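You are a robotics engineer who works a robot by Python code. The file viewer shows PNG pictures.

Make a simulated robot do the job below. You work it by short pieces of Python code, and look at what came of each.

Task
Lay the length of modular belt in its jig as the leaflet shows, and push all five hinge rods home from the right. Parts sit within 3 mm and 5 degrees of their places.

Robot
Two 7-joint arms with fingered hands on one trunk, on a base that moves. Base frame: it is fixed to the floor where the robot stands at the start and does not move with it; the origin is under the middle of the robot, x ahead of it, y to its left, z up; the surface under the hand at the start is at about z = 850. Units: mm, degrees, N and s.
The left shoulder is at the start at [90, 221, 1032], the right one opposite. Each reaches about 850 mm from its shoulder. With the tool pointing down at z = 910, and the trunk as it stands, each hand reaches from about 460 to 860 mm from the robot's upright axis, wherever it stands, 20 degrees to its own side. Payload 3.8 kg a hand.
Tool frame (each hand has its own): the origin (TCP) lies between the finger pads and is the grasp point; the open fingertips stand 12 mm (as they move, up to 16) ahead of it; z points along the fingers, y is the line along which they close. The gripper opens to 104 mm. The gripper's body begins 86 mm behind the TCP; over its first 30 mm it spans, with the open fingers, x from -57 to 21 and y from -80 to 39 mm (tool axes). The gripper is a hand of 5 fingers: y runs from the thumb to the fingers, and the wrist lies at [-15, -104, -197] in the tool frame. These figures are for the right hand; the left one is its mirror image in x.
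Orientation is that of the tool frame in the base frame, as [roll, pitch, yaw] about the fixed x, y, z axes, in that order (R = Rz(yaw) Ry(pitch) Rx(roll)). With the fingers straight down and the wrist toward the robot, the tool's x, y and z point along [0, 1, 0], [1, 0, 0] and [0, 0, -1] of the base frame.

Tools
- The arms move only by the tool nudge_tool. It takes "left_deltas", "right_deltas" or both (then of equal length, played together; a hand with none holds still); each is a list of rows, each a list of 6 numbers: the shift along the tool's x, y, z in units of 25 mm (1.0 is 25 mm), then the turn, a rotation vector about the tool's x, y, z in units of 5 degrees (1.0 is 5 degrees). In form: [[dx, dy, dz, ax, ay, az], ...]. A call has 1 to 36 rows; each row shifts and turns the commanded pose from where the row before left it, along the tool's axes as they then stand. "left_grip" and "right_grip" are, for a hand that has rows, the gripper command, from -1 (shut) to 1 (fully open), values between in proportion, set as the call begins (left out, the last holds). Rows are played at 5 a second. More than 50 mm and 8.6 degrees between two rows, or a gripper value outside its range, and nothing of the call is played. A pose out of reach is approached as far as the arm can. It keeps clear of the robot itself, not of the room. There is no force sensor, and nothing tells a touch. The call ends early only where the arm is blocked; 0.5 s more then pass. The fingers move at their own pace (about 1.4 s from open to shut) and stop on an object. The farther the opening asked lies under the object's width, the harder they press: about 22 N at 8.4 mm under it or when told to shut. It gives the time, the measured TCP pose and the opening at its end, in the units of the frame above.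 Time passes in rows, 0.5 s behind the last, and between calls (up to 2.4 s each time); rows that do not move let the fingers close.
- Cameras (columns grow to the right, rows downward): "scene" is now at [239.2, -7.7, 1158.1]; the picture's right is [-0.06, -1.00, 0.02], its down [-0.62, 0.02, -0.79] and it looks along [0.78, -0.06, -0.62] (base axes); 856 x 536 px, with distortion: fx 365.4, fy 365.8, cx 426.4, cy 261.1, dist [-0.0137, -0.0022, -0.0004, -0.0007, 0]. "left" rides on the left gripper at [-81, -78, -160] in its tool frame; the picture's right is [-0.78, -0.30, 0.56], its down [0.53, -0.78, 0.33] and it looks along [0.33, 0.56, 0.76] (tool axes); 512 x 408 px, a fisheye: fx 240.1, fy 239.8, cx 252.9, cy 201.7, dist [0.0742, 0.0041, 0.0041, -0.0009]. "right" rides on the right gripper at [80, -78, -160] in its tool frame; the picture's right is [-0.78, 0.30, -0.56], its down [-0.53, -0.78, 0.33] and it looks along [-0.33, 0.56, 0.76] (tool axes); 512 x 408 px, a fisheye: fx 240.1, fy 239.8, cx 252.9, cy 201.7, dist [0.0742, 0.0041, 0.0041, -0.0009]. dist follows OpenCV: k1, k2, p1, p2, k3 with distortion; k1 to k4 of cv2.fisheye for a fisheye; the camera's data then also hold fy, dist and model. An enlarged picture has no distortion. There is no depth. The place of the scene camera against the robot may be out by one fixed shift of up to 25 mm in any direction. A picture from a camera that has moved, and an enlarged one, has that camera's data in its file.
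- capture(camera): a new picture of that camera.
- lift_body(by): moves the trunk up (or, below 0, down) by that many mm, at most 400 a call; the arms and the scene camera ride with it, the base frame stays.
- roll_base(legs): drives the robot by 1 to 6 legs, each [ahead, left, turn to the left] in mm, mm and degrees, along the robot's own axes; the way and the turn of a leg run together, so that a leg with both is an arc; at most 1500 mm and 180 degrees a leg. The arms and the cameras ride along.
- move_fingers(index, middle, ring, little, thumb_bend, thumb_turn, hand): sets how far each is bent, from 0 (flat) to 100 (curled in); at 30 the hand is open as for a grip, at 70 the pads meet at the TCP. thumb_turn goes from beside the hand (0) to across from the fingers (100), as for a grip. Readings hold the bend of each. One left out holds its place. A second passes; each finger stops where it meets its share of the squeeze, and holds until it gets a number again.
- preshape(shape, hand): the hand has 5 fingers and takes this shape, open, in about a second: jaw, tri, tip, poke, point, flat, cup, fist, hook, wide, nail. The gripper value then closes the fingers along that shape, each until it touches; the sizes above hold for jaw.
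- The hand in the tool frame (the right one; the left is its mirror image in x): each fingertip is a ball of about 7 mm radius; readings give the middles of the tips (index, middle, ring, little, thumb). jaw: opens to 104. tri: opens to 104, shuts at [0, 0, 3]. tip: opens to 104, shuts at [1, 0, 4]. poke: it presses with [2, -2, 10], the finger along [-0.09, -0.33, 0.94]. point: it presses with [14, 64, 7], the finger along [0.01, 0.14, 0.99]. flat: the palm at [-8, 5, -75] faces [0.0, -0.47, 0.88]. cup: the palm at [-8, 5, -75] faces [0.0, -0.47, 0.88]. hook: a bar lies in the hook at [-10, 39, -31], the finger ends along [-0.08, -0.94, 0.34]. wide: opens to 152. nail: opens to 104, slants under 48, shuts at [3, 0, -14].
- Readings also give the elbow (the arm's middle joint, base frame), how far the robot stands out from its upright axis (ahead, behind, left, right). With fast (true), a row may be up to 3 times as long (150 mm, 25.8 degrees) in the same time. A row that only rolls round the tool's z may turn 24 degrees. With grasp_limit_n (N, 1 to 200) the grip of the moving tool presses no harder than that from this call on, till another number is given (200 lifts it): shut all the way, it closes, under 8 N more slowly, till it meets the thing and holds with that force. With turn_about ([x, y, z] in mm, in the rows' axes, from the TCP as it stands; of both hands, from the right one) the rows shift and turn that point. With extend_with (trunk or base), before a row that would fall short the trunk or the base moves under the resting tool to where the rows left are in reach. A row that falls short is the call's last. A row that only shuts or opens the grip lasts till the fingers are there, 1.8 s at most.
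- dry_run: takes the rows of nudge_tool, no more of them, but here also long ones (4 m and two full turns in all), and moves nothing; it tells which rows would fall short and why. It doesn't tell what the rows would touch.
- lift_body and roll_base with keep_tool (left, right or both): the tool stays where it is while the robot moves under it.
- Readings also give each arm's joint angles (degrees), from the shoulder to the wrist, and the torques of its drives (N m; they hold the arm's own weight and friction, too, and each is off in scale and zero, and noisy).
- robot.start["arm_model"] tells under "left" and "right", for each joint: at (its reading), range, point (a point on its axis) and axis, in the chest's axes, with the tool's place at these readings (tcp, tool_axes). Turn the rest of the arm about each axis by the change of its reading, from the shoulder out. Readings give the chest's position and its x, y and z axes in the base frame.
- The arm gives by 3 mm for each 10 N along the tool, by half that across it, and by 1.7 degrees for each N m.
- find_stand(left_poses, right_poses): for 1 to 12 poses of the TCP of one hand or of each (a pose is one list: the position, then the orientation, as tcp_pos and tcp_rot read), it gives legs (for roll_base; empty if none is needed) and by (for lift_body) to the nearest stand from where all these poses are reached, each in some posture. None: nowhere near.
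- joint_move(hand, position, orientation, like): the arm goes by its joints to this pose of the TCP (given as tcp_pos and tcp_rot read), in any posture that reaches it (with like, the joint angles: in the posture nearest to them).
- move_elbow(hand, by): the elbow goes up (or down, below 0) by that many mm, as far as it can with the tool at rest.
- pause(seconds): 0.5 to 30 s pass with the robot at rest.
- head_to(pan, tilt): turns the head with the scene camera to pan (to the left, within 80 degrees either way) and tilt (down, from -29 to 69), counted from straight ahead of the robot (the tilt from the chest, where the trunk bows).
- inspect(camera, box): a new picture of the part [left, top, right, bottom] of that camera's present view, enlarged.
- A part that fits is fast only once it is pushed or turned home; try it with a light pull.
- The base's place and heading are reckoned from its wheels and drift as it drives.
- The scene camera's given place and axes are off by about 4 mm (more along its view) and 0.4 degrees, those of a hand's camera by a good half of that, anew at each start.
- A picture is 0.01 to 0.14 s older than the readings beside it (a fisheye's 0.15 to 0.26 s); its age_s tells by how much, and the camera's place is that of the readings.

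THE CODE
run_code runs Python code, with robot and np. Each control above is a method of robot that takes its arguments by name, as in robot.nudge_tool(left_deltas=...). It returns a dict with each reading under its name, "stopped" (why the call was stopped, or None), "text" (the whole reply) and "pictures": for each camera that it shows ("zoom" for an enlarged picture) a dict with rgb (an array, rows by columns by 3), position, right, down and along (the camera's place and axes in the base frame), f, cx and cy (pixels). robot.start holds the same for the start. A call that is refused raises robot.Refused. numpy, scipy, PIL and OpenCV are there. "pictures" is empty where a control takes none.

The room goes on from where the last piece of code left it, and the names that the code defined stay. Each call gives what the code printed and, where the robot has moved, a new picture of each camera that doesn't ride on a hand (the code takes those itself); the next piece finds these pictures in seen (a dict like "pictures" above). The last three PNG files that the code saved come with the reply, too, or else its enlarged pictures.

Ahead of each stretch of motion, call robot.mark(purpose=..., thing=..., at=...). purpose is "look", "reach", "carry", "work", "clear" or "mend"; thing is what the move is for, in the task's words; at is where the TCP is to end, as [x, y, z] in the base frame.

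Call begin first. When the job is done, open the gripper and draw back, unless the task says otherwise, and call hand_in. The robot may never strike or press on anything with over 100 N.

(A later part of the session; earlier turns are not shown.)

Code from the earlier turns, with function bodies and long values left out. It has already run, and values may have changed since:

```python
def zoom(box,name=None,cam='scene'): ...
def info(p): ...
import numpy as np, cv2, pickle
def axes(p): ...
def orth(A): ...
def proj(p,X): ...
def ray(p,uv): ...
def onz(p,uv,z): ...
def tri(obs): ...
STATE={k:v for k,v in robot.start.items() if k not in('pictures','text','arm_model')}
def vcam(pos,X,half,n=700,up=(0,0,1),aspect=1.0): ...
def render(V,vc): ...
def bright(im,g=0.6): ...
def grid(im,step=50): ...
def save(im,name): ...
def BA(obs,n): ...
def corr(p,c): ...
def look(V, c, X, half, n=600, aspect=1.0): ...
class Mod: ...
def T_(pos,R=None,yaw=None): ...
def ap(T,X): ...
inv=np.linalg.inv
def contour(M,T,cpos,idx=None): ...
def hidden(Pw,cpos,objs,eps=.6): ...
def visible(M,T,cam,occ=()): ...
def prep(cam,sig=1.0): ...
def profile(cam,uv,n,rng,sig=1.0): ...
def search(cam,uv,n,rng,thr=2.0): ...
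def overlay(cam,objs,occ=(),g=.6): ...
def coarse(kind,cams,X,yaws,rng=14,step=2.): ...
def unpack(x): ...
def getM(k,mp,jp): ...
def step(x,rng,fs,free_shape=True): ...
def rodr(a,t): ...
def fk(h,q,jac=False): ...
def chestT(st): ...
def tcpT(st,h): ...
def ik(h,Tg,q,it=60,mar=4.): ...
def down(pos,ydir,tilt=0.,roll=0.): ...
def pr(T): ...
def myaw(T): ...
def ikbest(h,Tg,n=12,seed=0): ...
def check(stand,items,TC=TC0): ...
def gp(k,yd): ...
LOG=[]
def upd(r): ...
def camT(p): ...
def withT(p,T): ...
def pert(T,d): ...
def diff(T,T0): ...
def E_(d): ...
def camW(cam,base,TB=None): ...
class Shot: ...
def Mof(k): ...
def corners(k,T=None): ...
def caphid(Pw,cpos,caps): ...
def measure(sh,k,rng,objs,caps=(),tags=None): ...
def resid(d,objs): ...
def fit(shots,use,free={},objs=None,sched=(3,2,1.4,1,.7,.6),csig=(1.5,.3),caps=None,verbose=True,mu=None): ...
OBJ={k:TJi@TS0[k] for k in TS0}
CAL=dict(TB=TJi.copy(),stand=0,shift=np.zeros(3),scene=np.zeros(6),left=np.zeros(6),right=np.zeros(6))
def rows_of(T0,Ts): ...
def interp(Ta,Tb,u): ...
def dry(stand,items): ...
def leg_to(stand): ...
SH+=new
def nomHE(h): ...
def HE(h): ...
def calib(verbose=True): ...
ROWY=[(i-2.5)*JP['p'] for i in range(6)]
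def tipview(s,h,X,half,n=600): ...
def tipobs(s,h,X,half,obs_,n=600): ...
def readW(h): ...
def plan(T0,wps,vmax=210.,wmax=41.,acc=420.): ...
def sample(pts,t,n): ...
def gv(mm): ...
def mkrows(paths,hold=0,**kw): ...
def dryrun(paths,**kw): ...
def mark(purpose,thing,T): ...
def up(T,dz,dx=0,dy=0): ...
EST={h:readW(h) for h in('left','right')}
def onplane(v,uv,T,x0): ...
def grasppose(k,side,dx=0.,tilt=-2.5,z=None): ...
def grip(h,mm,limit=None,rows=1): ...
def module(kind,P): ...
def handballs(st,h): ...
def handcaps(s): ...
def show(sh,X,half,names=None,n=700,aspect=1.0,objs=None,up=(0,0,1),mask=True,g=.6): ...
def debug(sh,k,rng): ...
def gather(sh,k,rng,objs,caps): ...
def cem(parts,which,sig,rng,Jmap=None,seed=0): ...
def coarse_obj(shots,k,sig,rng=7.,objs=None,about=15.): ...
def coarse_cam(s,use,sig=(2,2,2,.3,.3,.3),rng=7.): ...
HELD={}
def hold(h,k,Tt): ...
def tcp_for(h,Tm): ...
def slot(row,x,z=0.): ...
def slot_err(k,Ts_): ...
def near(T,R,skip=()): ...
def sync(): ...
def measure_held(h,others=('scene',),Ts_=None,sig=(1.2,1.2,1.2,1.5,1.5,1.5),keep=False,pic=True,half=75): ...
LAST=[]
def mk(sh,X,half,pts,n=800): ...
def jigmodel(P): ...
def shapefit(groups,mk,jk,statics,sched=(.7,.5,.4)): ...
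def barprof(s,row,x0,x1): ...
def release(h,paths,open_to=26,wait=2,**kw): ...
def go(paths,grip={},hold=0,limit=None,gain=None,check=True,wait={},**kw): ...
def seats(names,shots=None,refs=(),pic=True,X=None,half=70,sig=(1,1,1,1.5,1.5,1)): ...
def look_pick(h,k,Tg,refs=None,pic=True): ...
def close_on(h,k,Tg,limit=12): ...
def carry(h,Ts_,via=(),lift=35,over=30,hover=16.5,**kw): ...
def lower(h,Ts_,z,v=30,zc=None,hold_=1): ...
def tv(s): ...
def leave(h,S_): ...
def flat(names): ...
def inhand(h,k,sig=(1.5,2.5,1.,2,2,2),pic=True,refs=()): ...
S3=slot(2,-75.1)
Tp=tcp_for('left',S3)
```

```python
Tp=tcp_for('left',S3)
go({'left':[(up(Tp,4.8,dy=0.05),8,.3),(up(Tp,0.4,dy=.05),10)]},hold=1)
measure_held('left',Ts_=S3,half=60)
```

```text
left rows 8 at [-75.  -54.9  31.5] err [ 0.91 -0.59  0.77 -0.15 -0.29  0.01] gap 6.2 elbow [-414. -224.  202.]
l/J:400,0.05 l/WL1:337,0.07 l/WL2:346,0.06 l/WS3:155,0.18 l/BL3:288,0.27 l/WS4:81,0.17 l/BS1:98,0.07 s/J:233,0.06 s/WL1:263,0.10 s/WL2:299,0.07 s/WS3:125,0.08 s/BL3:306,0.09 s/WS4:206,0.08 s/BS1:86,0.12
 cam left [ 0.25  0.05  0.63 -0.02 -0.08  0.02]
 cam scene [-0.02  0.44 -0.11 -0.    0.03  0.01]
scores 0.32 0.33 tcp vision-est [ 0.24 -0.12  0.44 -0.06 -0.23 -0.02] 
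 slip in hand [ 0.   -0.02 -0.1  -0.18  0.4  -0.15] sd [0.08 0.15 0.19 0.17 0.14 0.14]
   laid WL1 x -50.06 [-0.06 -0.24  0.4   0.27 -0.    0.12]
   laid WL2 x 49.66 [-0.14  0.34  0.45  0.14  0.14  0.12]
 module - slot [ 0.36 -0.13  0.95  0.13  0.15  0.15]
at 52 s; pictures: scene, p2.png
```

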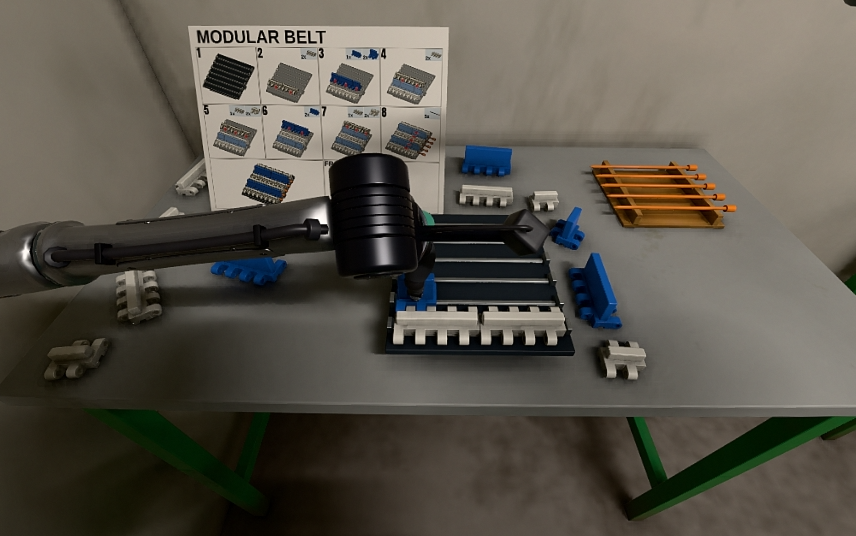

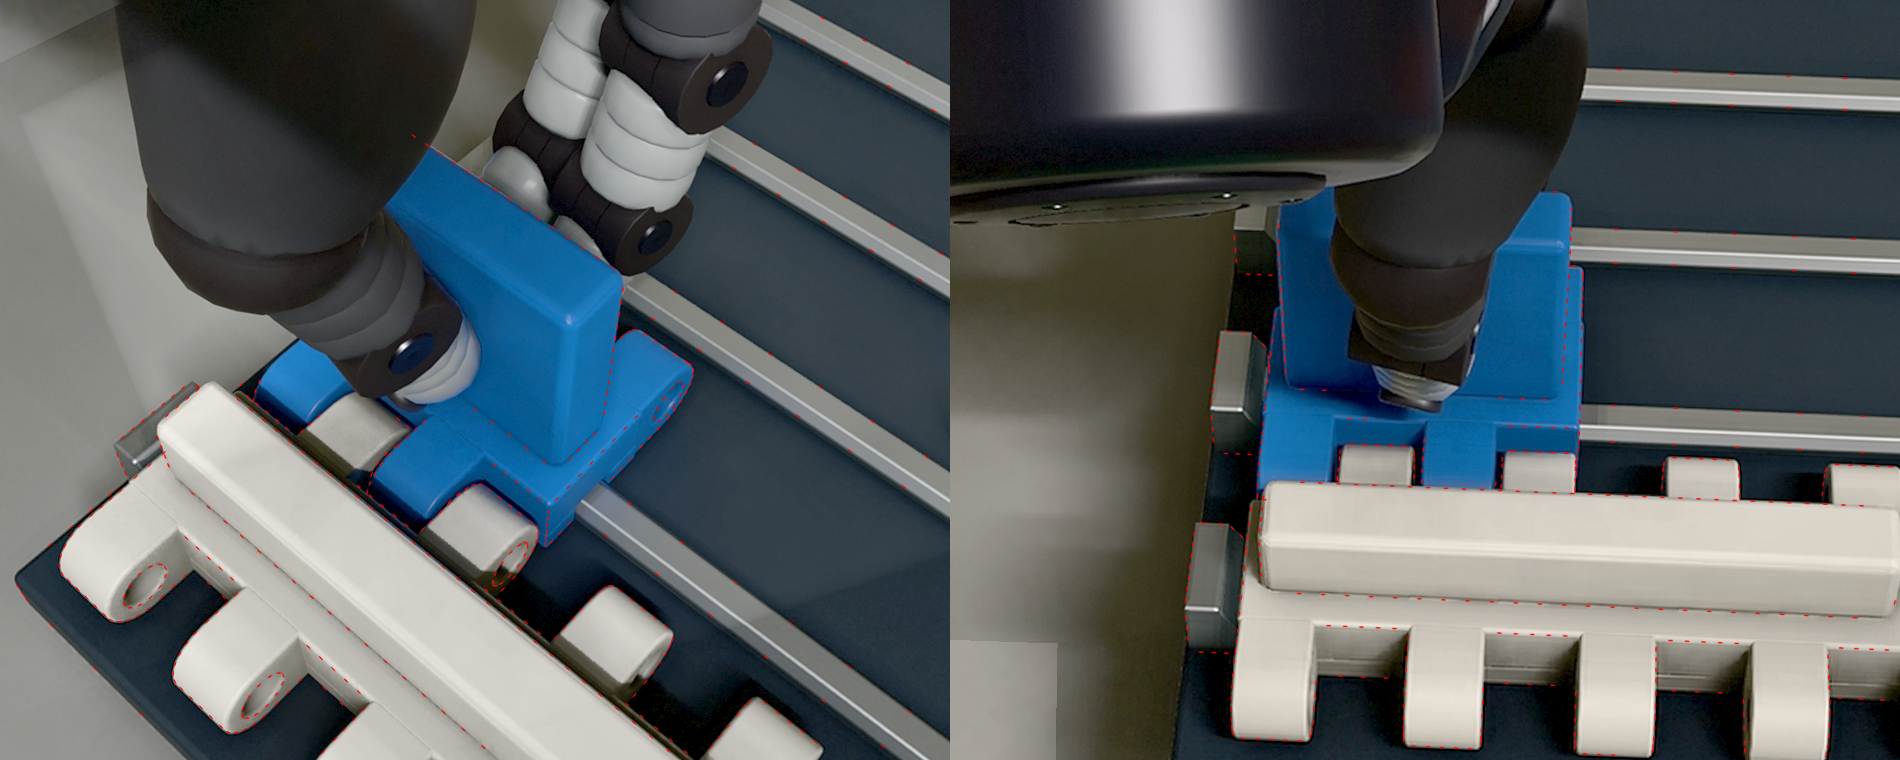

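```python
print([(l['time_s'],l['stands out'][2],round(ap(CAL['TB'],l['left_elbow'])[0])) for l in LOG[5:18]])
print('robot at',ap(CAL['TB'],[*STATE['robot x, y, heading'][:2],0]))
v1=SH[1].view([-640,-350,-896],330,700); v2=SH[7].view([-640,-350,-896],330,700); v3=SH[6].view([-640,300,-400],600,700); 
def wl(v):
    im=bright(v['rgb'],.45).copy()
    for x_,c in((-620,(0,255,0)),(-640,(255,0,0)),(-660,(0,0,255))):
        for p in proj(v,[[x_,y,CAL['TB'][2,3]] for y in np.arange(-800,500,40)]): cv2.circle(im,tuple(np.round(p).astype(int)),1,c,-1)
    return grid(im)
save(np.hstack([wl(v1),wl(v2),wl(v3)]),'a.png')
v4=SH[6].view([-250,250,90],200,900,1.5); v5=SH[7].view([-250,250,90],260,900,1.3); v6=SH[4].view([-250,250,90],260,900,1.3)
save(grid(bright(v4['rgb'])),'b.png'); save(grid(bright(v6['rgb'])),'c.png')
```

```text
[(10.6, 486.0, -456), (11.7, 491.0, -456), (13.0, 491.0, -456), (16.7, 367.0, -344), (17.8, 375.0, -356), (18.7, 375.0, -356), (20.4, 372.0, -349), (21.0, 372.0, -352), (25.3, 569.0, -541), (27.0, 568.0, -541), (31.0, 334.0, -293), (32.6, 334.0, -287), (33.7, 334.0, -294)]
robot at [ -48.77 -518.67 -895.75]
at 52 s; pictures: b.png, c.png
```

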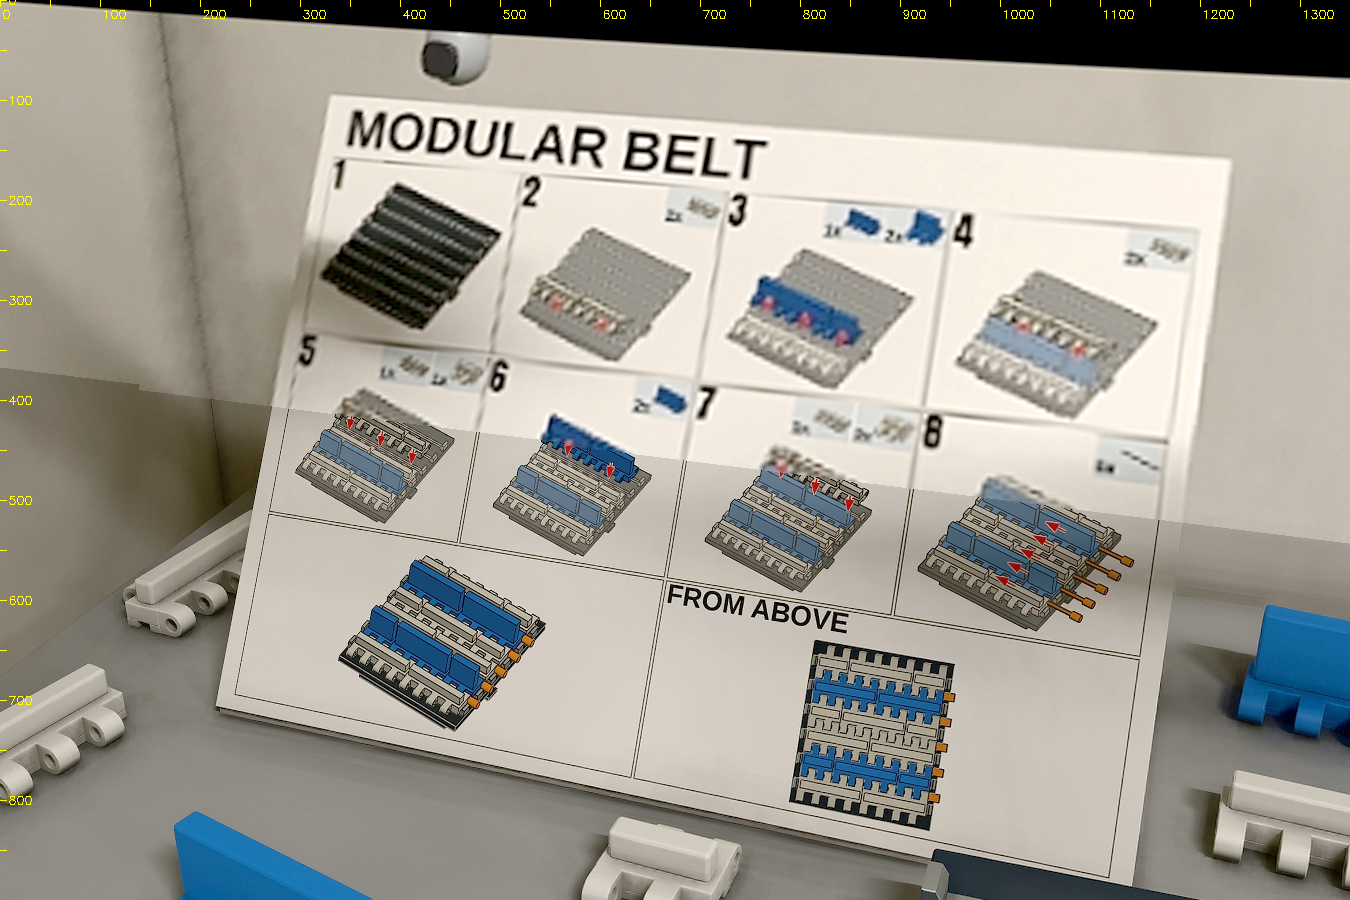

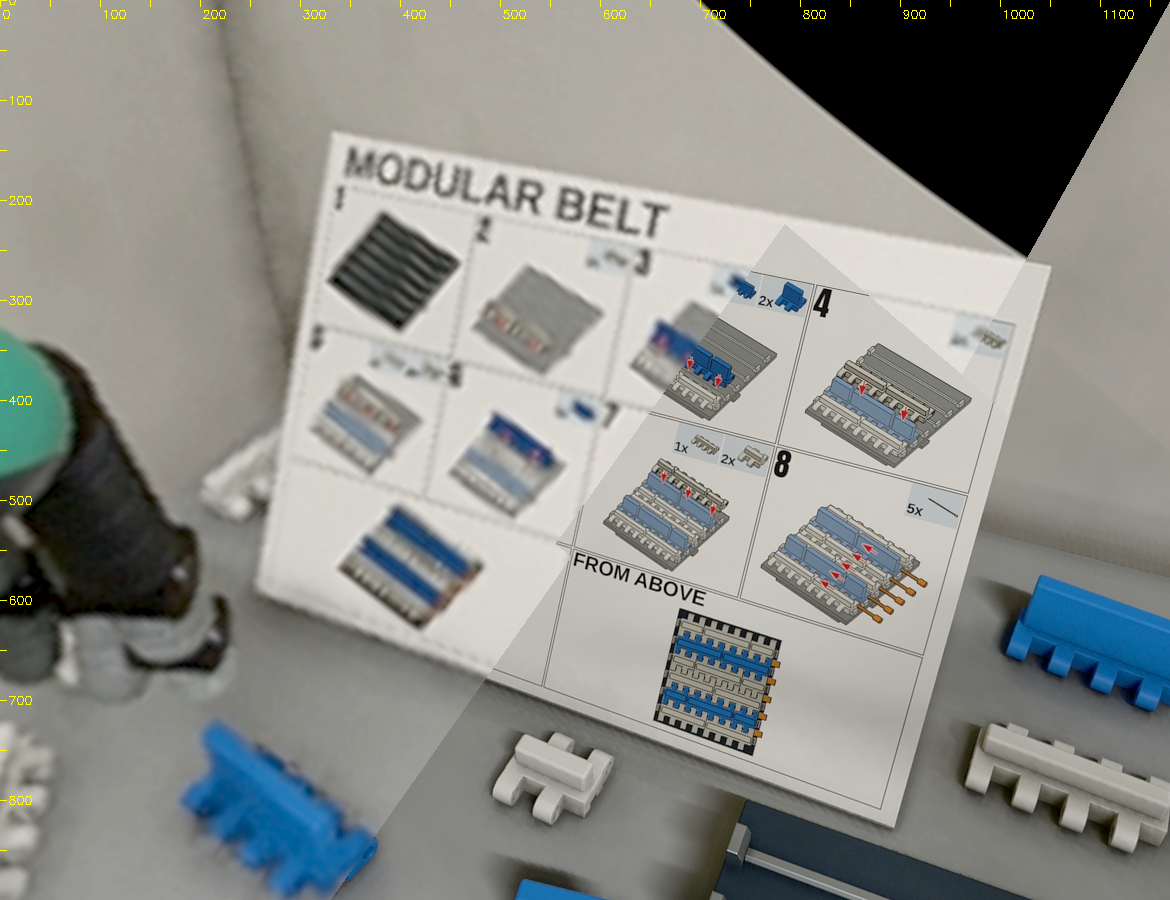

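```python
LF={}
for nm,a,b in (('TL',(331,96),(333,131)),('TR',(1231,159),(1051,266)),('BL',(217,707),(257,590))):
    Xq,e=tri([(v4,a),(v6,b)]); LF[nm]=Xq; print(nm,Xq,e)
LF['BR']=LF['BL']+LF['TR']-LF['TL']; print(LF['BR'],proj(v6,LF['BR']))
# room corner: vertical line through both views
def azl(v,uvs): 
    d=ray(v,uvs); return v['position'][:2],(d[:,:2]/np.linalg.norm(d[:,:2],axis=1,keepdims=True))
o1,d1=azl(v4,[(163,100),(181,200),(213,400)]); o2,d2=azl(v6,[(218,20),(233,100),(252,200)]); print(d1,d2)
o3,d3=azl(withT(SH[0].base,SH[0].T),[(243,3),(251,50),(256,85)]); print(d3)
def inter(o1,d1,o2,d2): t=np.linalg.solve(np.c_[d1,-d2],o2-o1); return o1+d1*t[0]
print(inter(o1,d1.mean(0),o3,d3.mean(0)),inter(o2,d2.mean(0),o3,d3.mean(0)))
save(np.hstack([wl(v1),wl(v2),wl(v3)]),'f.png')
```

```text
TL [-456.11  334.14  218.58] [0.38 0.38]
TR [-32.7  314.26 221.48] [0.1 0.1]
BL [-460.25  183.68  -45.48] [0.61 0.61]
[-36.84 163.8  -42.58] [[889.64 834.17]]
[[-0.59  0.81]
 [-0.59  0.81]
 [-0.58  0.81]] [[-0.66  0.75]
 [-0.66  0.75]
 [-0.66  0.75]]
[[-0.67  0.74]
 [-0.68  0.74]
 [-0.68  0.73]]
[-608.39  413.97] [-392.1   178.15]
at 52 s; pictures: none, as the robot has not moved
```

View /workdir/runs/start0/f.png

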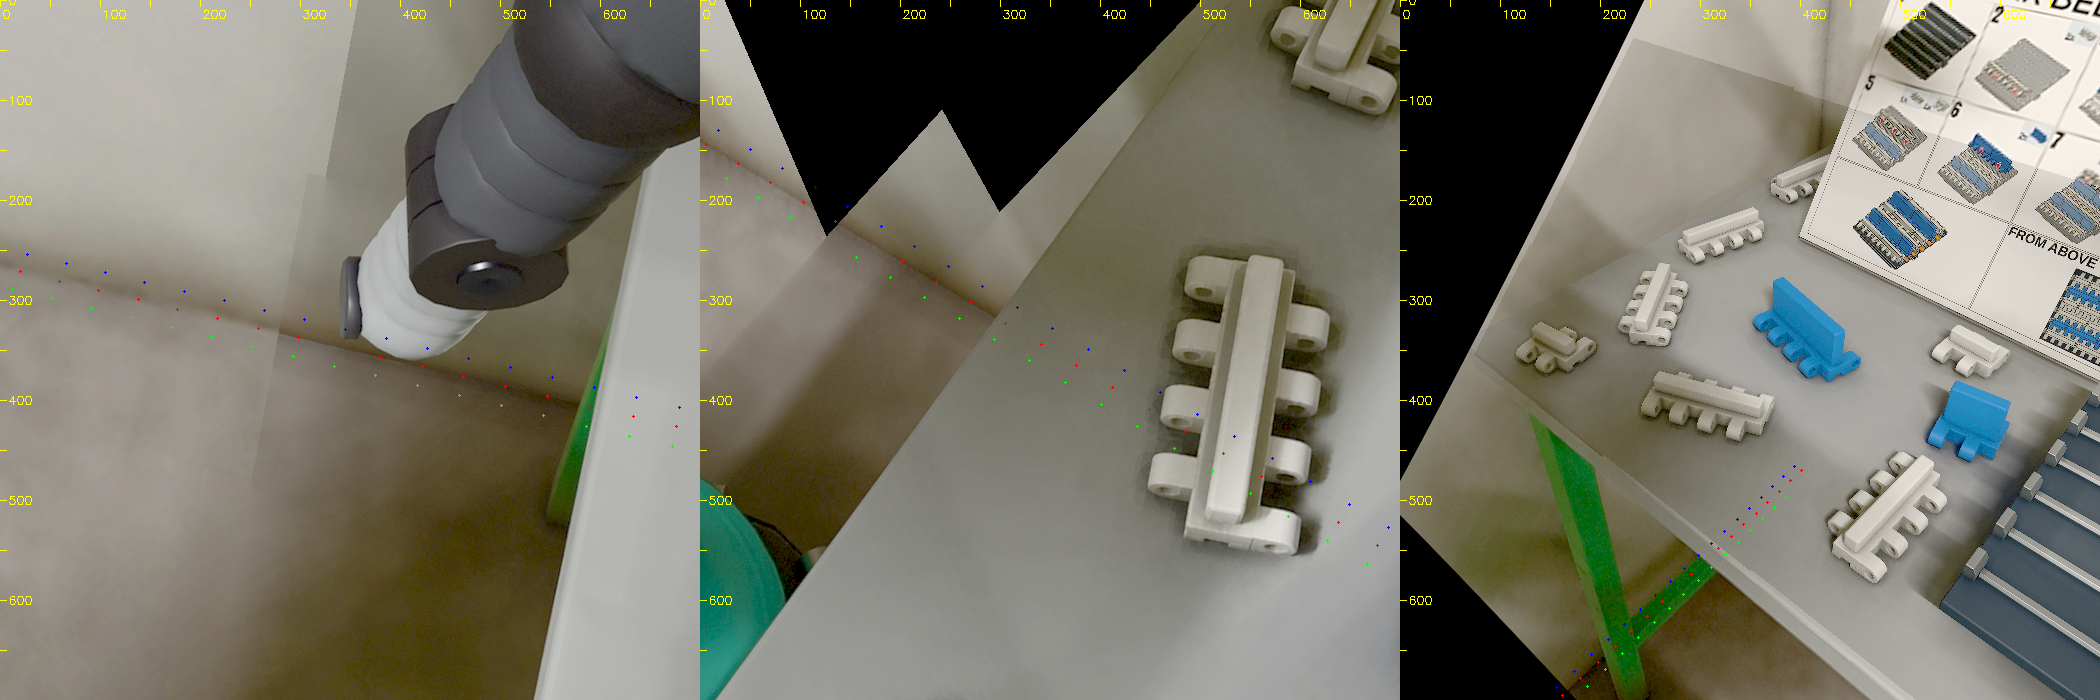

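```python
ZS=0.42
leave('left',S3)
Tg3=grasppose('WL3',90,tilt=6); print(myaw(OBJ['WL3'])+90)
mark('reach','long white module for row 3',up(Tg3,45))
go({'left':[(up(EST['left'],48),120,22),(up(Tg3,85),None,30),(up(Tg3,45),100)]},grip={'left':28},wait={'left':2})
print(STATE['stands out'],STATE['left_joint angles'])
seats(['BS1'],refs=['WS4','BL3'],sig=(.5,.5,.5,.5,.5,.5))
# the right arm: joint path to a forward posture over the long blue module
TgB=grasppose('BL3',90,z=34); Th=up(TgB,90)
TW=CAL['TB']@chestT(STATE); qn=np.array(STATE['right_joint angles'])
for like in ([55,42,34,106,-88,-95,46],[55,42,34,106,92,95,-134]):
    q,e=ik('right',inv(TW)@Th,like); print(np.round(q),e)
    for u in np.linspace(0,1,9):
        T,P=fk('right',qn*(1-u)+q*u); T=TW@T; print('  tcp',np.round(T[:3,3]),'z',np.round(T[:3,2],2),'wrist',np.round(ap(TW,P[5])),'elbow',np.round(ap(TW,P[3])))
```

```text
33.60950764363039
left rows 17 at [-477.7  -19.3   26. ] err [ 0.76  2.99  1.52 -0.19  0.11 -0.22] gap 30.0 elbow [-546. -379.  236.]
[573.0, 383.0, 555.0, 503.0] [79.5, 76.6, -71.8, 81.5, 111.3, -71.8, -56.6]
s/J:456,0.03 s/WS4:205,0.08 s/BL3:303,0.10 s/WL1:266,0.09 s/WL2:306,0.06 s/BS1:114,0.07
 cam scene [ 0.11  0.37 -0.23  0.01  0.04  0.01]
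 seat BS1 [ 0.4  -0.95  2.47  1.07  0.12  0.39] sd [0.09 0.5  0.62 0.38 0.18 0.23]
[144. -19. 143. 121. -83. -80. 168.] 131.68968000719877
  tcp [185. -36. 334.] z [-0. -0. -1.] wrist [ 201. -140.  532.] elbow [ 375. -411.  462.]
  tcp [256. -92. 558.] z [-0.15  0.67 -0.72] wrist [ 272. -303.  631.] elbow [ 431. -471.  397.]
  tcp [ 390. -282.  714.] z [-0.16  0.99  0.02] wrist [ 363. -484.  623.] elbow [ 462. -480.  309.]
  tcp [ 571. -520.  676.] z [0.12 0.69 0.72] wrist [ 456. -612.  508.] elbow [ 463. -433.  231.]
  tcp [ 726. -634.  432.] z [0.6  0.12 0.79] wrist [ 524. -632.  336.] elbow [ 433. -348.  197.]
  tcp [ 763. -520.  137.] z [ 0.97 -0.08  0.23] wrist [ 546. -539.  187.] elbow [ 374. -259.  219.]
  tcp [ 638. -267.  -26.] z [ 0.89  0.24 -0.39] wrist [ 511. -380.  119.] elbow [ 291. -203.  290.]
  tcp [408. -76. -18.] z [ 0.4   0.59 -0.7 ] wrist [ 426. -229.  145.] elbow [ 194. -203.  378.]
  tcp [200. -51.  50.] z [-0.03  0.55 -0.83] wrist [ 309. -141.  224.] elbow [  94. -258.  444.]
[137. -16. 143.  91.  75.  87.  42.] 0.03455568552988904
  tcp [185. -36. 334.] z [-0. -0. -1.] wrist [ 201. -140.  532.] elbow [ 375. -411.  462.]
  tcp [ 185. -101.  606.] z [-0.45  0.67 -0.59] wrist [ 288. -297.  641.] elbow [ 430. -470.  399.]
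  tcp [ 295. -359.  794.] z [-0.65  0.7   0.29] wrist [ 402. -476.  636.] elbow [ 461. -480.  312.]
  tcp [ 485. -668.  727.] z [-0.46  0.06  0.89] wrist [ 516. -600.  516.] elbow [ 464. -438.  234.]
  tcp [ 662. -803.  420.] z [-0.02 -0.69  0.73] wrist [ 600. -607.  333.] elbow [ 436. -357.  193.]
  tcp [ 724. -662.   76.] z [ 0.36 -0.93  0.02] wrist [ 626. -486.  175.] elbow [ 381. -269.  206.]
  tcp [ 625. -354.  -99.] z [ 0.42 -0.62 -0.66] wrist [ 579. -291.  111.] elbow [ 301. -206.  267.]
  tcp [410. -94. -60.] z [ 0.21 -0.18 -0.96] wrist [ 460. -107.  158.] elbow [ 207. -193.  351.]
  tcp [176. -13.  79.] z [-0.04  0.   -1.  ] wrist [289.  -5. 272.] elbow [ 108. -235.  422.]
at 57 s; pictures: scene, s3.png
```

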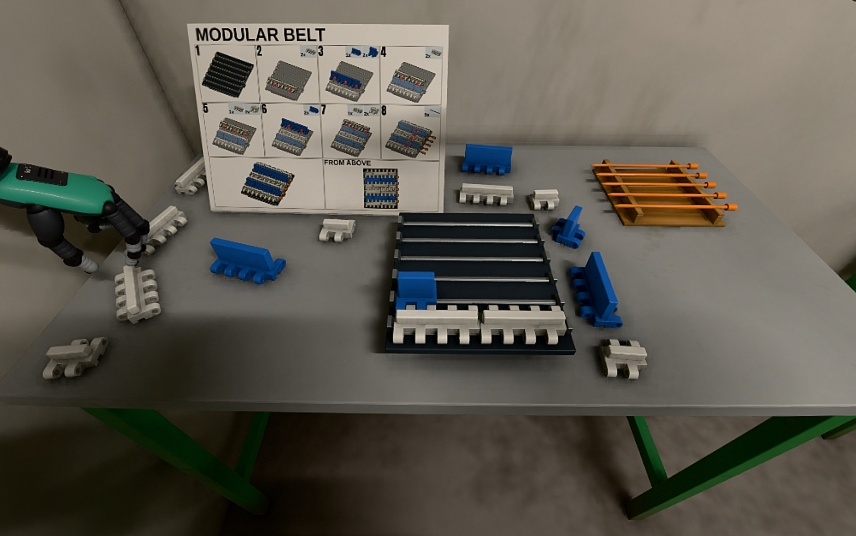

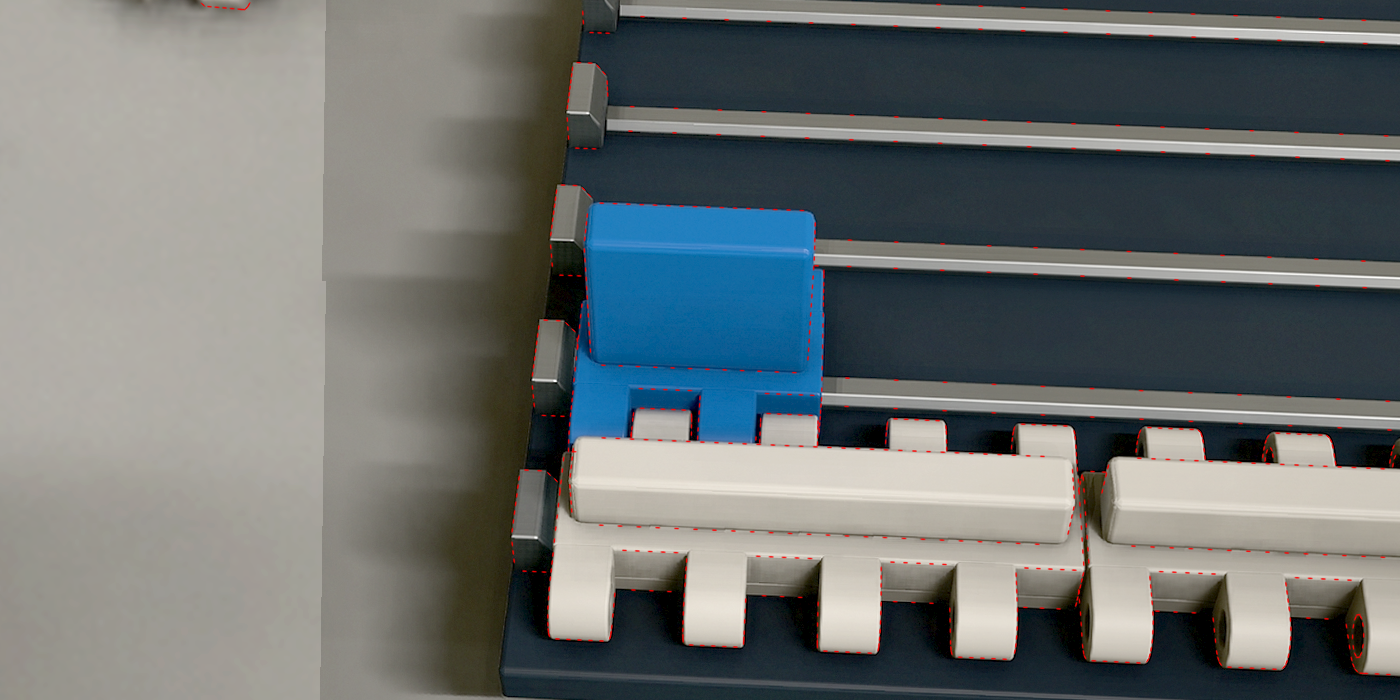

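```python
OBJ['BS1']=T_([-74.72,ROWY[1]-.1,ZS],yaw=0)
def swing(h,qa,qb,TW):
    Ts_=[TW@fk(h,qa*(1-u)+qb*u)[0] for u in np.linspace(0,1,21)]; P=np.array([T[:3,3] for T in Ts_]); a,b=P[0],P[-1]; d=(b-a)/np.linalg.norm(b-a)
    t=np.clip((P-a)@d,0,np.linalg.norm(b-a)); return np.linalg.norm(P-a-t[:,None]*d,axis=1).max(),P[:,2].min()
sols=ikbest('right',inv(TW)@Th,n=200)
rows=[]
for q in sols:
    el=ap(TW,fk('right',q)[1][3]); sw=swing('right',qn,q,TW); rows.append(np.r_[q,el,sw])
rows=np.array(rows); rows=rows[np.argsort(rows[:,10])]
print(qn); print(np.round(rows[::max(1,len(rows)//40)]).astype(int))
```

```text
<string>:30: RuntimeWarning: divide by zero encountered in scalar divide
[ -1.9 132.7  38.1 103.9 114.9 -68.8  38.7]
[[ -45  126   42   91  152  -60  -78  397 -306  353    1   79]
 [ -42  128   36   91  156  -58  -81  390 -305  366    3   79]
 [ -40  130   32   91  160  -58  -84  384 -303  375    5   79]
 [ -32  143   15   91    2   56   82  342 -294  421  184   79]
 [ -32  143   15   91    2   56   82  342 -294  421  184   79]
 [ -33  143   15   91    1   56   82  343 -294  420  184   79]
 [ -36  136   24   91  -10   56   90  367 -300  398  185   79]
 [ -41  130   34   91  -21   58   97  386 -304  372  186   79]
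 [ -43  128   37   91  -25   59  100  392 -305  362  187   79]
 [ 136   53 -140   91  153  -59  -79  395 -306  356  188   79]
 [ -47  125   44   91  -30   60  103  399 -306  348  188   79]
 [ -47  125   44   91  -30   60  103  400 -306  347  188   79]
 [ 132   56 -134   91  149  -61  -76  401 -307  343  193   79]
 [ 126   58 -126   91  143  -63  -73  408 -308  326  198   79]
 [  82   61  -68   91  116  -78  -60  414 -306  225  205   79]
 [  60   51  -35   91  100  -92  -55  388 -297  156  205   79]
 [  96   63  -85   91  124  -73  -63  418 -308  255  205   79]
 [ 106   62  -99   91  129  -69  -65  417 -309  277  206   79]
 [  57   48  -29   91   97  -95  -55  379 -295  143  207   79]
 [  54   44  -24   91   92  -99  -54  367 -291  128  210   79]
 [  53   41  -19   91   89 -102  -54  355 -288  116  213   79]
 [  51   37  -14   91   84 -106  -55  340 -284  104  218   79]
 [  50   32  -10   91   80 -110  -55  324 -279   93  223   78]
 [  60   50  -34   91  -81   92  125  387 -297  154  277   79]
 [  57   48  -30   91  -83   95  125  380 -295  144  277   79]
 [  61   52  -37   91  -79   90  125  391 -299  162  277   79]
 [  55   45  -24   91  -87   98  126  368 -292  130  278   79]
 [  71   58  -52   91  -71   83  123  407 -303  195  281   79]
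 [  74   59  -56   91  -69   82  122  409 -304  203  283   79]
 [  83   61  -68   91  -63   78  120  415 -306  226  290   79]
 [  96   63  -86   91  -56   73  117  418 -308  256  300   79]
 [ 136   53 -140   91  -27   59  101  395 -305  357  314   79]
 [ 133   55 -135   91  -31   60  103  400 -306  346  315   79]
 [ 135  -19  139   91 -102  -90 -139   95 -232  411  780  -48]
 [ 136  -18  140   91 -103  -89 -138   99 -233  414  786  -51]
 [ 136  -17  141   91 -104  -88 -138  102 -234  417  791  -55]
 [ 137  -17  142   91 -104  -88 -138  104 -234  418  793  -56]
 [ 135  -19  139   91   78   90   41   95 -232  411  897  -94]
 [ 135  -19  140   91   78   90   42   97 -232  413  899  -96]
 [ 135  -18  140   91   78   89   42   98 -233  413  899  -96]
 [ 136  -18  140   91   77   89   42   98 -233  414  900  -97]
 [ 136  -17  141   91   76   88   42  102 -234  417  903 -100]
 [ 136  -17  141   91   76   88   42  103 -234  418  904 -101]
 [ 137  -17  142   91   76   88   42  105 -235  419  905 -102]
 [ 137  -16  143   91   75   87   42  107 -235  421  907 -104]
 [ 137  -16  143   91   75   87   42  108 -235  422  908 -105]
 [ 137  -16  143   91   75   87   42  108 -235  422  908 -105]]
at 57 s; pictures: none, as the robot has not moved
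```

```python
for dz in (90,130):
  Th=up(TgB,dz)
  q,e=ik('right',inv(TW)@Th,[62,52,-37,91,100,-90,-55]); print(np.round(q),e,swing('right',qn,q,TW))
for u in np.linspace(0,1,9):
    T,P=fk('right',qn*(1-u)+q*u); T=TW@T; print('  tcp',np.round(T[:3,3]),'z',np.round(T[:3,2],2),'wrist',np.round(ap(TW,P[5])),'elbow',np.round(ap(TW,P[3])))
```

```text
[ 61.  52. -37.  91. 101. -90. -55.] 0.11152884045129327 (np.float64(204.41720336335194), np.float64(79.40821536259645))
[ 66.  51. -36.  90. 102. -94. -52.] 0.009866948879022727 (np.float64(204.27402474071295), np.float64(119.30444276047515))
  tcp [185. -36. 334.] z [-0. -0. -1.] wrist [ 201. -140.  532.] elbow [ 375. -411.  462.]
  tcp [273. -47. 335.] z [-0.02  0.   -1.  ] wrist [ 292. -152.  532.] elbow [ 411. -440.  426.]
  tcp [338. -62. 312.] z [-0.05 -0.02 -1.  ] wrist [ 369. -162.  510.] elbow [ 439. -457.  380.]
  tcp [374. -72. 271.] z [-0.1  -0.05 -0.99] wrist [ 425. -163.  469.] elbow [ 457. -459.  329.]
  tcp [379. -71. 224.] z [-0.13 -0.08 -0.99] wrist [ 454. -148.  420.] elbow [ 465. -446.  279.]
  tcp [357. -60. 180.] z [-0.14 -0.1  -0.98] wrist [ 453. -120.  372.] elbow [ 461. -419.  234.]
  tcp [311. -43. 146.] z [-0.13 -0.1  -0.99] wrist [424. -81. 335.] elbow [ 446. -380.  200.]
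  tcp [248. -25. 126.] z [-0.09 -0.07 -0.99] wrist [367. -39. 314.] elbow [ 422. -335.  180.]
  tcp [176. -13. 119.] z [-0.04  0.   -1.  ] wrist [289.  -5. 312.] elbow [ 388. -288.  175.]
at 57 s; pictures: none, as the robot has not moved
```

```python
mark('reach','long blue module for row 2',Th)
upd(robot.preshape(shape='tri',hand='right'))
Tb=inv(CAL['TB'])@Th; p_=pr(Tb)
try:
    r=upd(robot.joint_move(hand='right',position=p_[:3],orientation=p_[3:],like=[float(a) for a in np.round(q,1)])); print(r['text'])
    EST['right']=pert(Th,diff(readW('right'),Th)*.5); print(diff(readW('right'),Th))
except robot.Refused as e: print('refused',e)
```

```text
time_s: 60.9
left_tcp_pos: [824.0, 402.1, 922.9]
left_tcp_rot: [-173.7, 0.1, 10.3]
left_finger_gap: 30.0
left_shape: tri
left_bend: [60.0, 60.0, 95.0, 96.0, 58.0, 100.0]
left_fingertips: [[-9.4, 20.3, 4.3], [7.6, 20.9, 2.5], [25.0, -6.9, -54.6], [36.9, -9.0, -62.4], [-0.1, -21.9, 2.6]]
left_joint angles: [79.2, 76.6, -71.9, 81.5, 111.3, -71.5, -56.7]
left_joint torques: [11.57, 3.39, 7.65, 0.62, 0.36, 0.37, -0.24]
left_elbow: [519.1, 611.2, 1132.8]
right_tcp_pos: [568.7, -198.2, 1014.0]
right_tcp_rot: [177.6, 0.2, 153.1]
right_finger_gap: 102.3
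right_shape: tri
right_bend: [31.0, 30.0, 95.0, 96.0, 30.0, 97.0]
right_fingertips: [[9.4, 58.2, 3.7], [-9.0, 59.0, 4.1], [-25.0, -7.1, -55.9], [-37.3, -8.1, -60.7], [0.2, -59.8, 1.5]]
right_joint angles: [64.6, 50.1, -34.2, 90.0, 101.1, -95.2, -52.3]
right_joint torques: [19.01, 4.1, 5.93, 4.69, 0.59, 0.77, 0.03]
right_elbow: [234.5, -283.8, 1068.5]
trunk travel left (down, up): [-233.0, 224.0]
robot x, y, heading: [193.7, 207.4, -23.0]
stands out: [572.0, 383.0, 555.0, 511.0]
chest position: [201.8, 204.1, 1160.9]
chest axes: [[0.9122, -0.3882, -0.1312], [0.3916, 0.9201, 0.0], [0.1207, -0.0514, 0.9914]]
head pan, tilt: [0.1, 37.9]
[-0.23 -0.96 -1.06  0.19 -0.11  0.11]
at 61 s; pictures: scene
```

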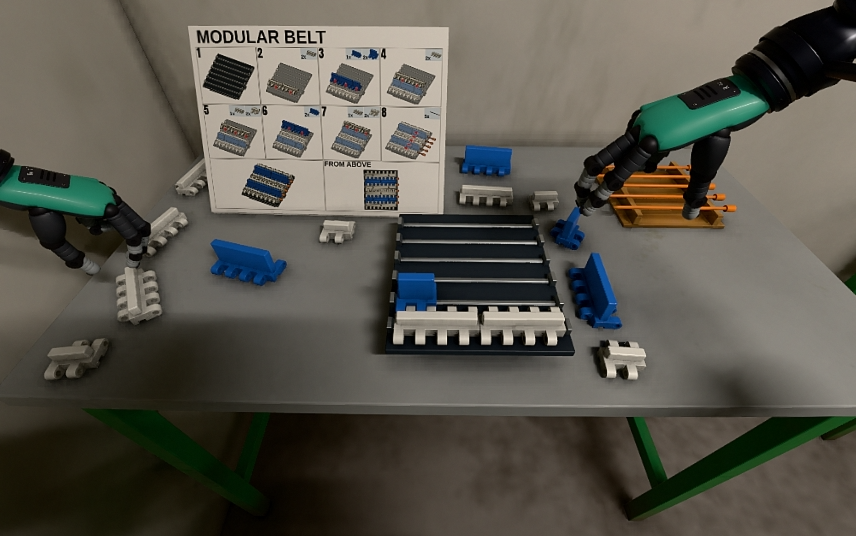

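```python
mark('reach','long blue module for row 2',TgB)
go({'right':[(up(TgB,60),70,4),(up(TgB,14),110,4),(TgB,50)]},grip={'right':28},hold=1,limit=200)
s=look_pick('right','BL3',TgB,refs=['J','WS4','WL2']); SH.append(s)
```

```text
right rows 11 at [175.8 -12.9 -10.7] err [-0.33  1.28 -0.26  0.1  -0.01 -0.09] gap 27.3 elbow [ 385. -316.  129.]
r/BL3:162,0.05 r/J:307,0.11 r/WS4:218,0.11 r/WL2:373,0.10
 cam right [-2.17  0.51  3.03 -0.05  0.14 -0.03]
 score 0.19 tcp vision-est [-0.21  0.69  3.35  0.06  0.02  0.08] tcp-grasp [-0.38  1.33  3.22  0.11  0.02  0.03]
at 63 s; pictures: scene, g6.png
```

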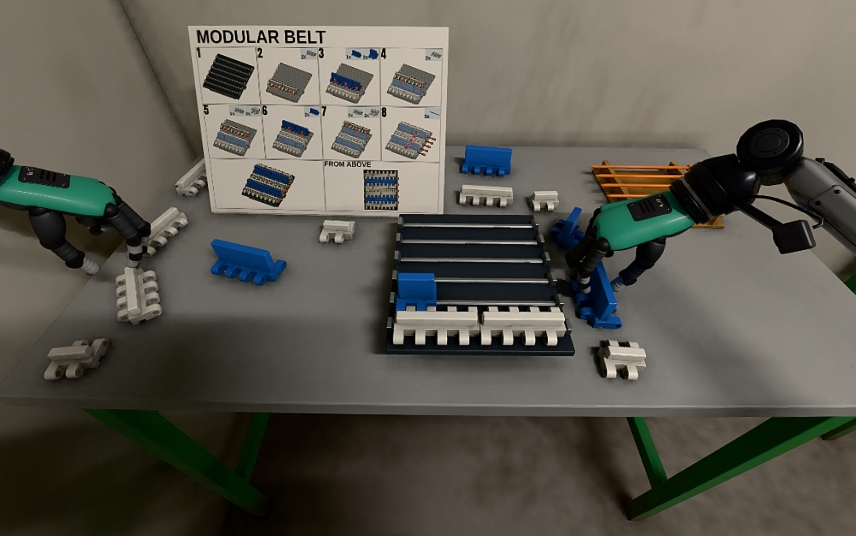

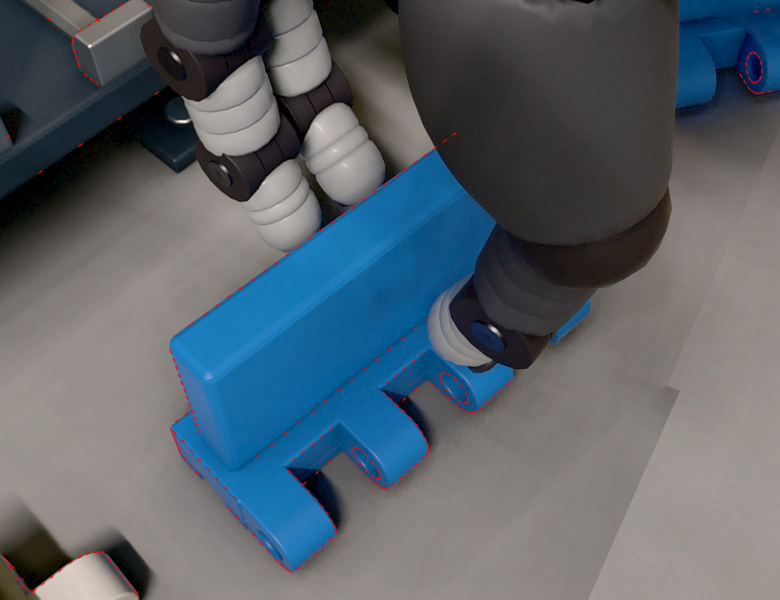

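```python
SH.pop()
grip('right',0,limit=200)
hold('right','BL3',EST['right'])
measure_held('right',sig=(1.5,2.5,1.,2,2,2),keep=True)
print(OBJ['BL3'][:3,3],'read-vision',diff(readW('right'),EST['right']))
calib(2)
```

```text
t 64.6 gap 7.4 [68.0, 69.0, 96.0, 97.0, 66.0, 100.0] [[8.8, 7.6, 3.9], [-9.1, 9.7, 3.5], [-25.3, -7.1, -57.4], [-35.8, -7.2, -63.0], [-0.7, -13.6, 3.3]]
r/J:313,0.12 r/WL2:369,0.09 r/WS4:57,0.15 r/BS2:22,0.10 r/BL1:277,0.25 r/BL3:172,0.11 s/J:457,0.04 s/WL2:299,0.07 s/WS4:205,0.08 s/BS2:190,0.14 s/BL1:308,0.07 s/BL3:241,0.18
 cam right [-1.44  0.01 -1.35  0.05 -0.02 -0.03]
 cam scene [-0.09  0.49 -0.16 -0.    0.02  0.  ]
scores 0.25 0.30 tcp vision-est [-0.28  0.07 -2.55  0.08 -0.08 -0.02] 
 slip in hand [ 0.5  -1.64 -3.2  -0.12  0.64 -1.68] sd [0.07 0.06 0.08 0.11 0.11 0.08]
[177.26 -13.4  -44.12] read-vision [ 0.42 -0.08 -0.93 -0.09  0.06 -0.11]
scene 0 [ 0.06  0.08 -0.01 -0.01 -0.    0.02]
left 0 [-0.37  0.17 -1.25 -0.02 -0.01 -0.01]
right 0 [ 0.21 -0.03  0.13  0.02 -0.03  0.01]
scene 0 [ 0.03 -0.34  0.06  0.02 -0.01  0.01]
left 0 [-0.17 -0.41 -0.14 -0.03 -0.04  0.03]
right 0 [ 0.16  0.    0.85 -0.02 -0.01 -0.06]
scene 1 [-0.11  0.28 -0.08  0.01  0.01 -0.  ]
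left 1 [ 0.27 -0.31 -0.54  0.06 -0.04  0.02]
right 1 [ 0.01  0.02 -1.06  0.02  0.04 -0.01]
left 1 [-0.13  0.21  1.64  0.15  0.1   0.05]
left 1 [ 0.8  -0.12 -0.48  0.02  0.01  0.04]
left 1 [-0.82  0.13 -0.06 -0.11 -0.03 -0.04]
left 1 [ 0.66 -0.56  0.24 -0.02  0.04 -0.11]
right 1 [-0.4   0.2   0.53  0.04  0.01  0.02]
tip scene left 4 [-1.26  0.4  -0.84]
tip scene left 0 [-0.42 -0.1  -0.3 ]
tip scene left 1 [-0.09 -1.01 -0.62]
tip scene left 2 [-0.03 -0.95 -0.57]
tip scene right 0 [0.49 1.19 0.33]
tip scene right 1 [0.13 0.72 0.32]
tip scene right 2 [0.62 1.48 0.34]
tip left left 4 [-0.19  0.67 -0.32]
tip left left 0 [0.15 0.49 0.04]
tip left left 1 [-0.17 -0.67 -0.03]
tip left left 2 [-0.4  -0.78 -0.06]
tip right right 0 [-0.52  0.24  0.03]
tip right right 1 [-0.74 -0.72  0.05]
tip right right 2 [-0.21  0.8   0.02]
scale %: 0.04 +- 0.07 z -895.4901331512648 0.40076422117184435
left [4.53 2.58 3.16 0.1  0.14 0.05] [0.33 0.32 0.5  0.04 0.03 0.05]
right [ 0.66  0.18 -0.47 -0.26  0.29  0.12] [0.37 0.34 0.54 0.05 0.04 0.06]
scene [-1.58 -0.87 -0.11  0.19 -0.29 -0.41] [ 12.13   2.99 -10.82]
at 65 s; pictures: scene, p0.png
```

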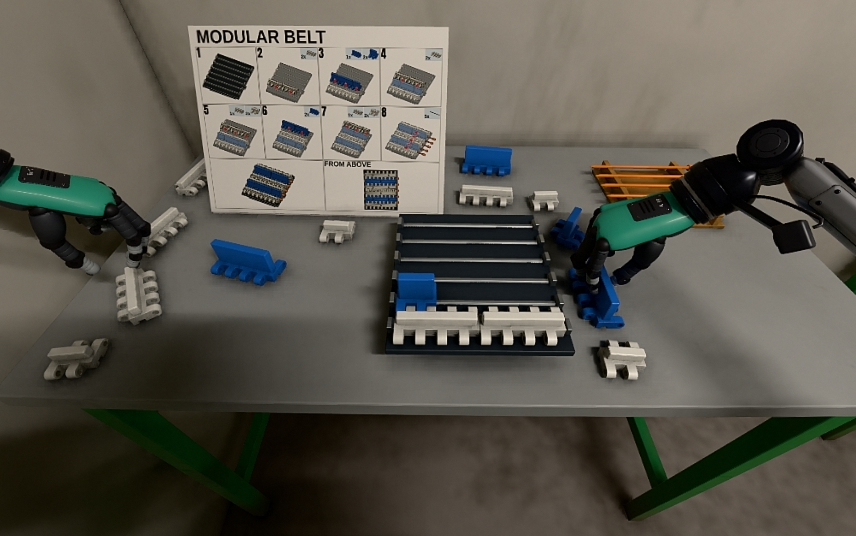

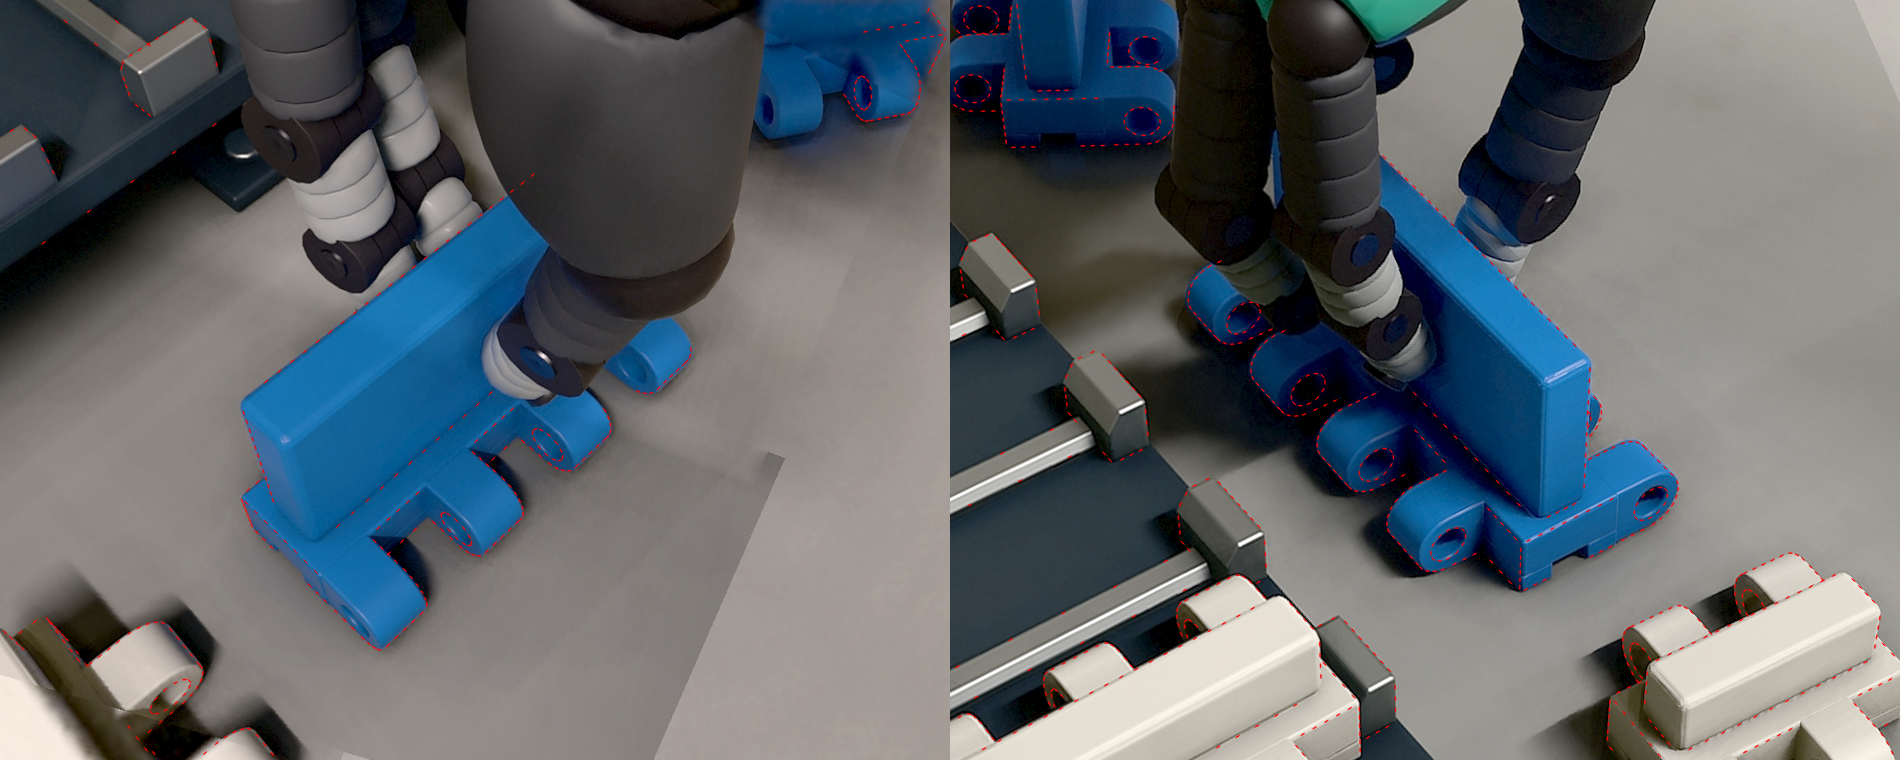

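```python
EST['right']=LAST[0].T@inv(HE('right')); hold('right','BL3',EST['right']); EST['left']=readW('left')
S4=slot(2,0.1); Tp=tcp_for('right',S4)
mark('carry','long blue module, row 2 middle',Tp)
Th=up(Tp,17,dx=1.5,dy=2)
go({'right':[(up(EST['right'],80),130,30),(up(Th,26,dx=22,dy=8),None,18),(up(Th,7),70,4),(Th,35)]},hold=2)
measure_held('right',Ts_=S4,keep=True,sig=(1.5,1.5,1.5,2,2,2.5)); print(STATE['right_bend'],STATE['right_fingertips'])
```

```text
right rows 20 at [  2.7 -53.   51.1] err [-0.06 -1.04 -1.29 -0.32  0.15  0.1 ] gap 4.8 elbow [ 305. -250.  113.]
r/J:257,0.04 r/WL1:259,0.07 r/WL2:289,0.10 r/BS1:120,0.12 r/WS2:184,0.16 r/WS4:188,0.13 r/BL3:192,0.11 s/J:246,0.07 s/WL1:257,0.09 s/WL2:290,0.07 s/BS1:115,0.11 s/BL1:308,0.08 s/WS2:186,0.13 s/WS4:198,0.09 s/BL3:119,0.21
 cam right [ 0.84 -0.19 -0.55 -0.02  0.09  0.11]
 cam scene [-0.06  0.32 -0.25  0.02  0.02 -0.  ]
scores 0.32 0.25 tcp vision-est [ 0.8  -0.31 -0.45 -0.08  0.13  0.13] 
 slip in hand [ 2.46 -1.24 -0.66  2.1   3.28 -4.58] sd [0.08 0.09 0.17 0.16 0.15 0.09]
   laid WL1 x -50.13 [-0.13 -0.28  0.41  0.43  0.07  0.12]
   laid WL2 x 49.58 [-0.22  0.26  0.46  0.11  0.06  0.09]
   laid BS1 x -74.78 [ 0.32 -0.03  0.61 -0.26 -0.07  0.03]
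 module - slot [-0.34 -0.17 16.51 -2.3   3.35  4.87]
[69.0, 68.0, 100.0, 100.0, 66.0, 100.0] [[10.2, 8.3, 3.4], [-10.4, 10.6, 3.8], [-24.6, -4.3, -65.8], [-36.6, -6.1, -70.8], [-0.7, -12.2, 2.3]]
at 69 s; pictures: scene, p1.png
```

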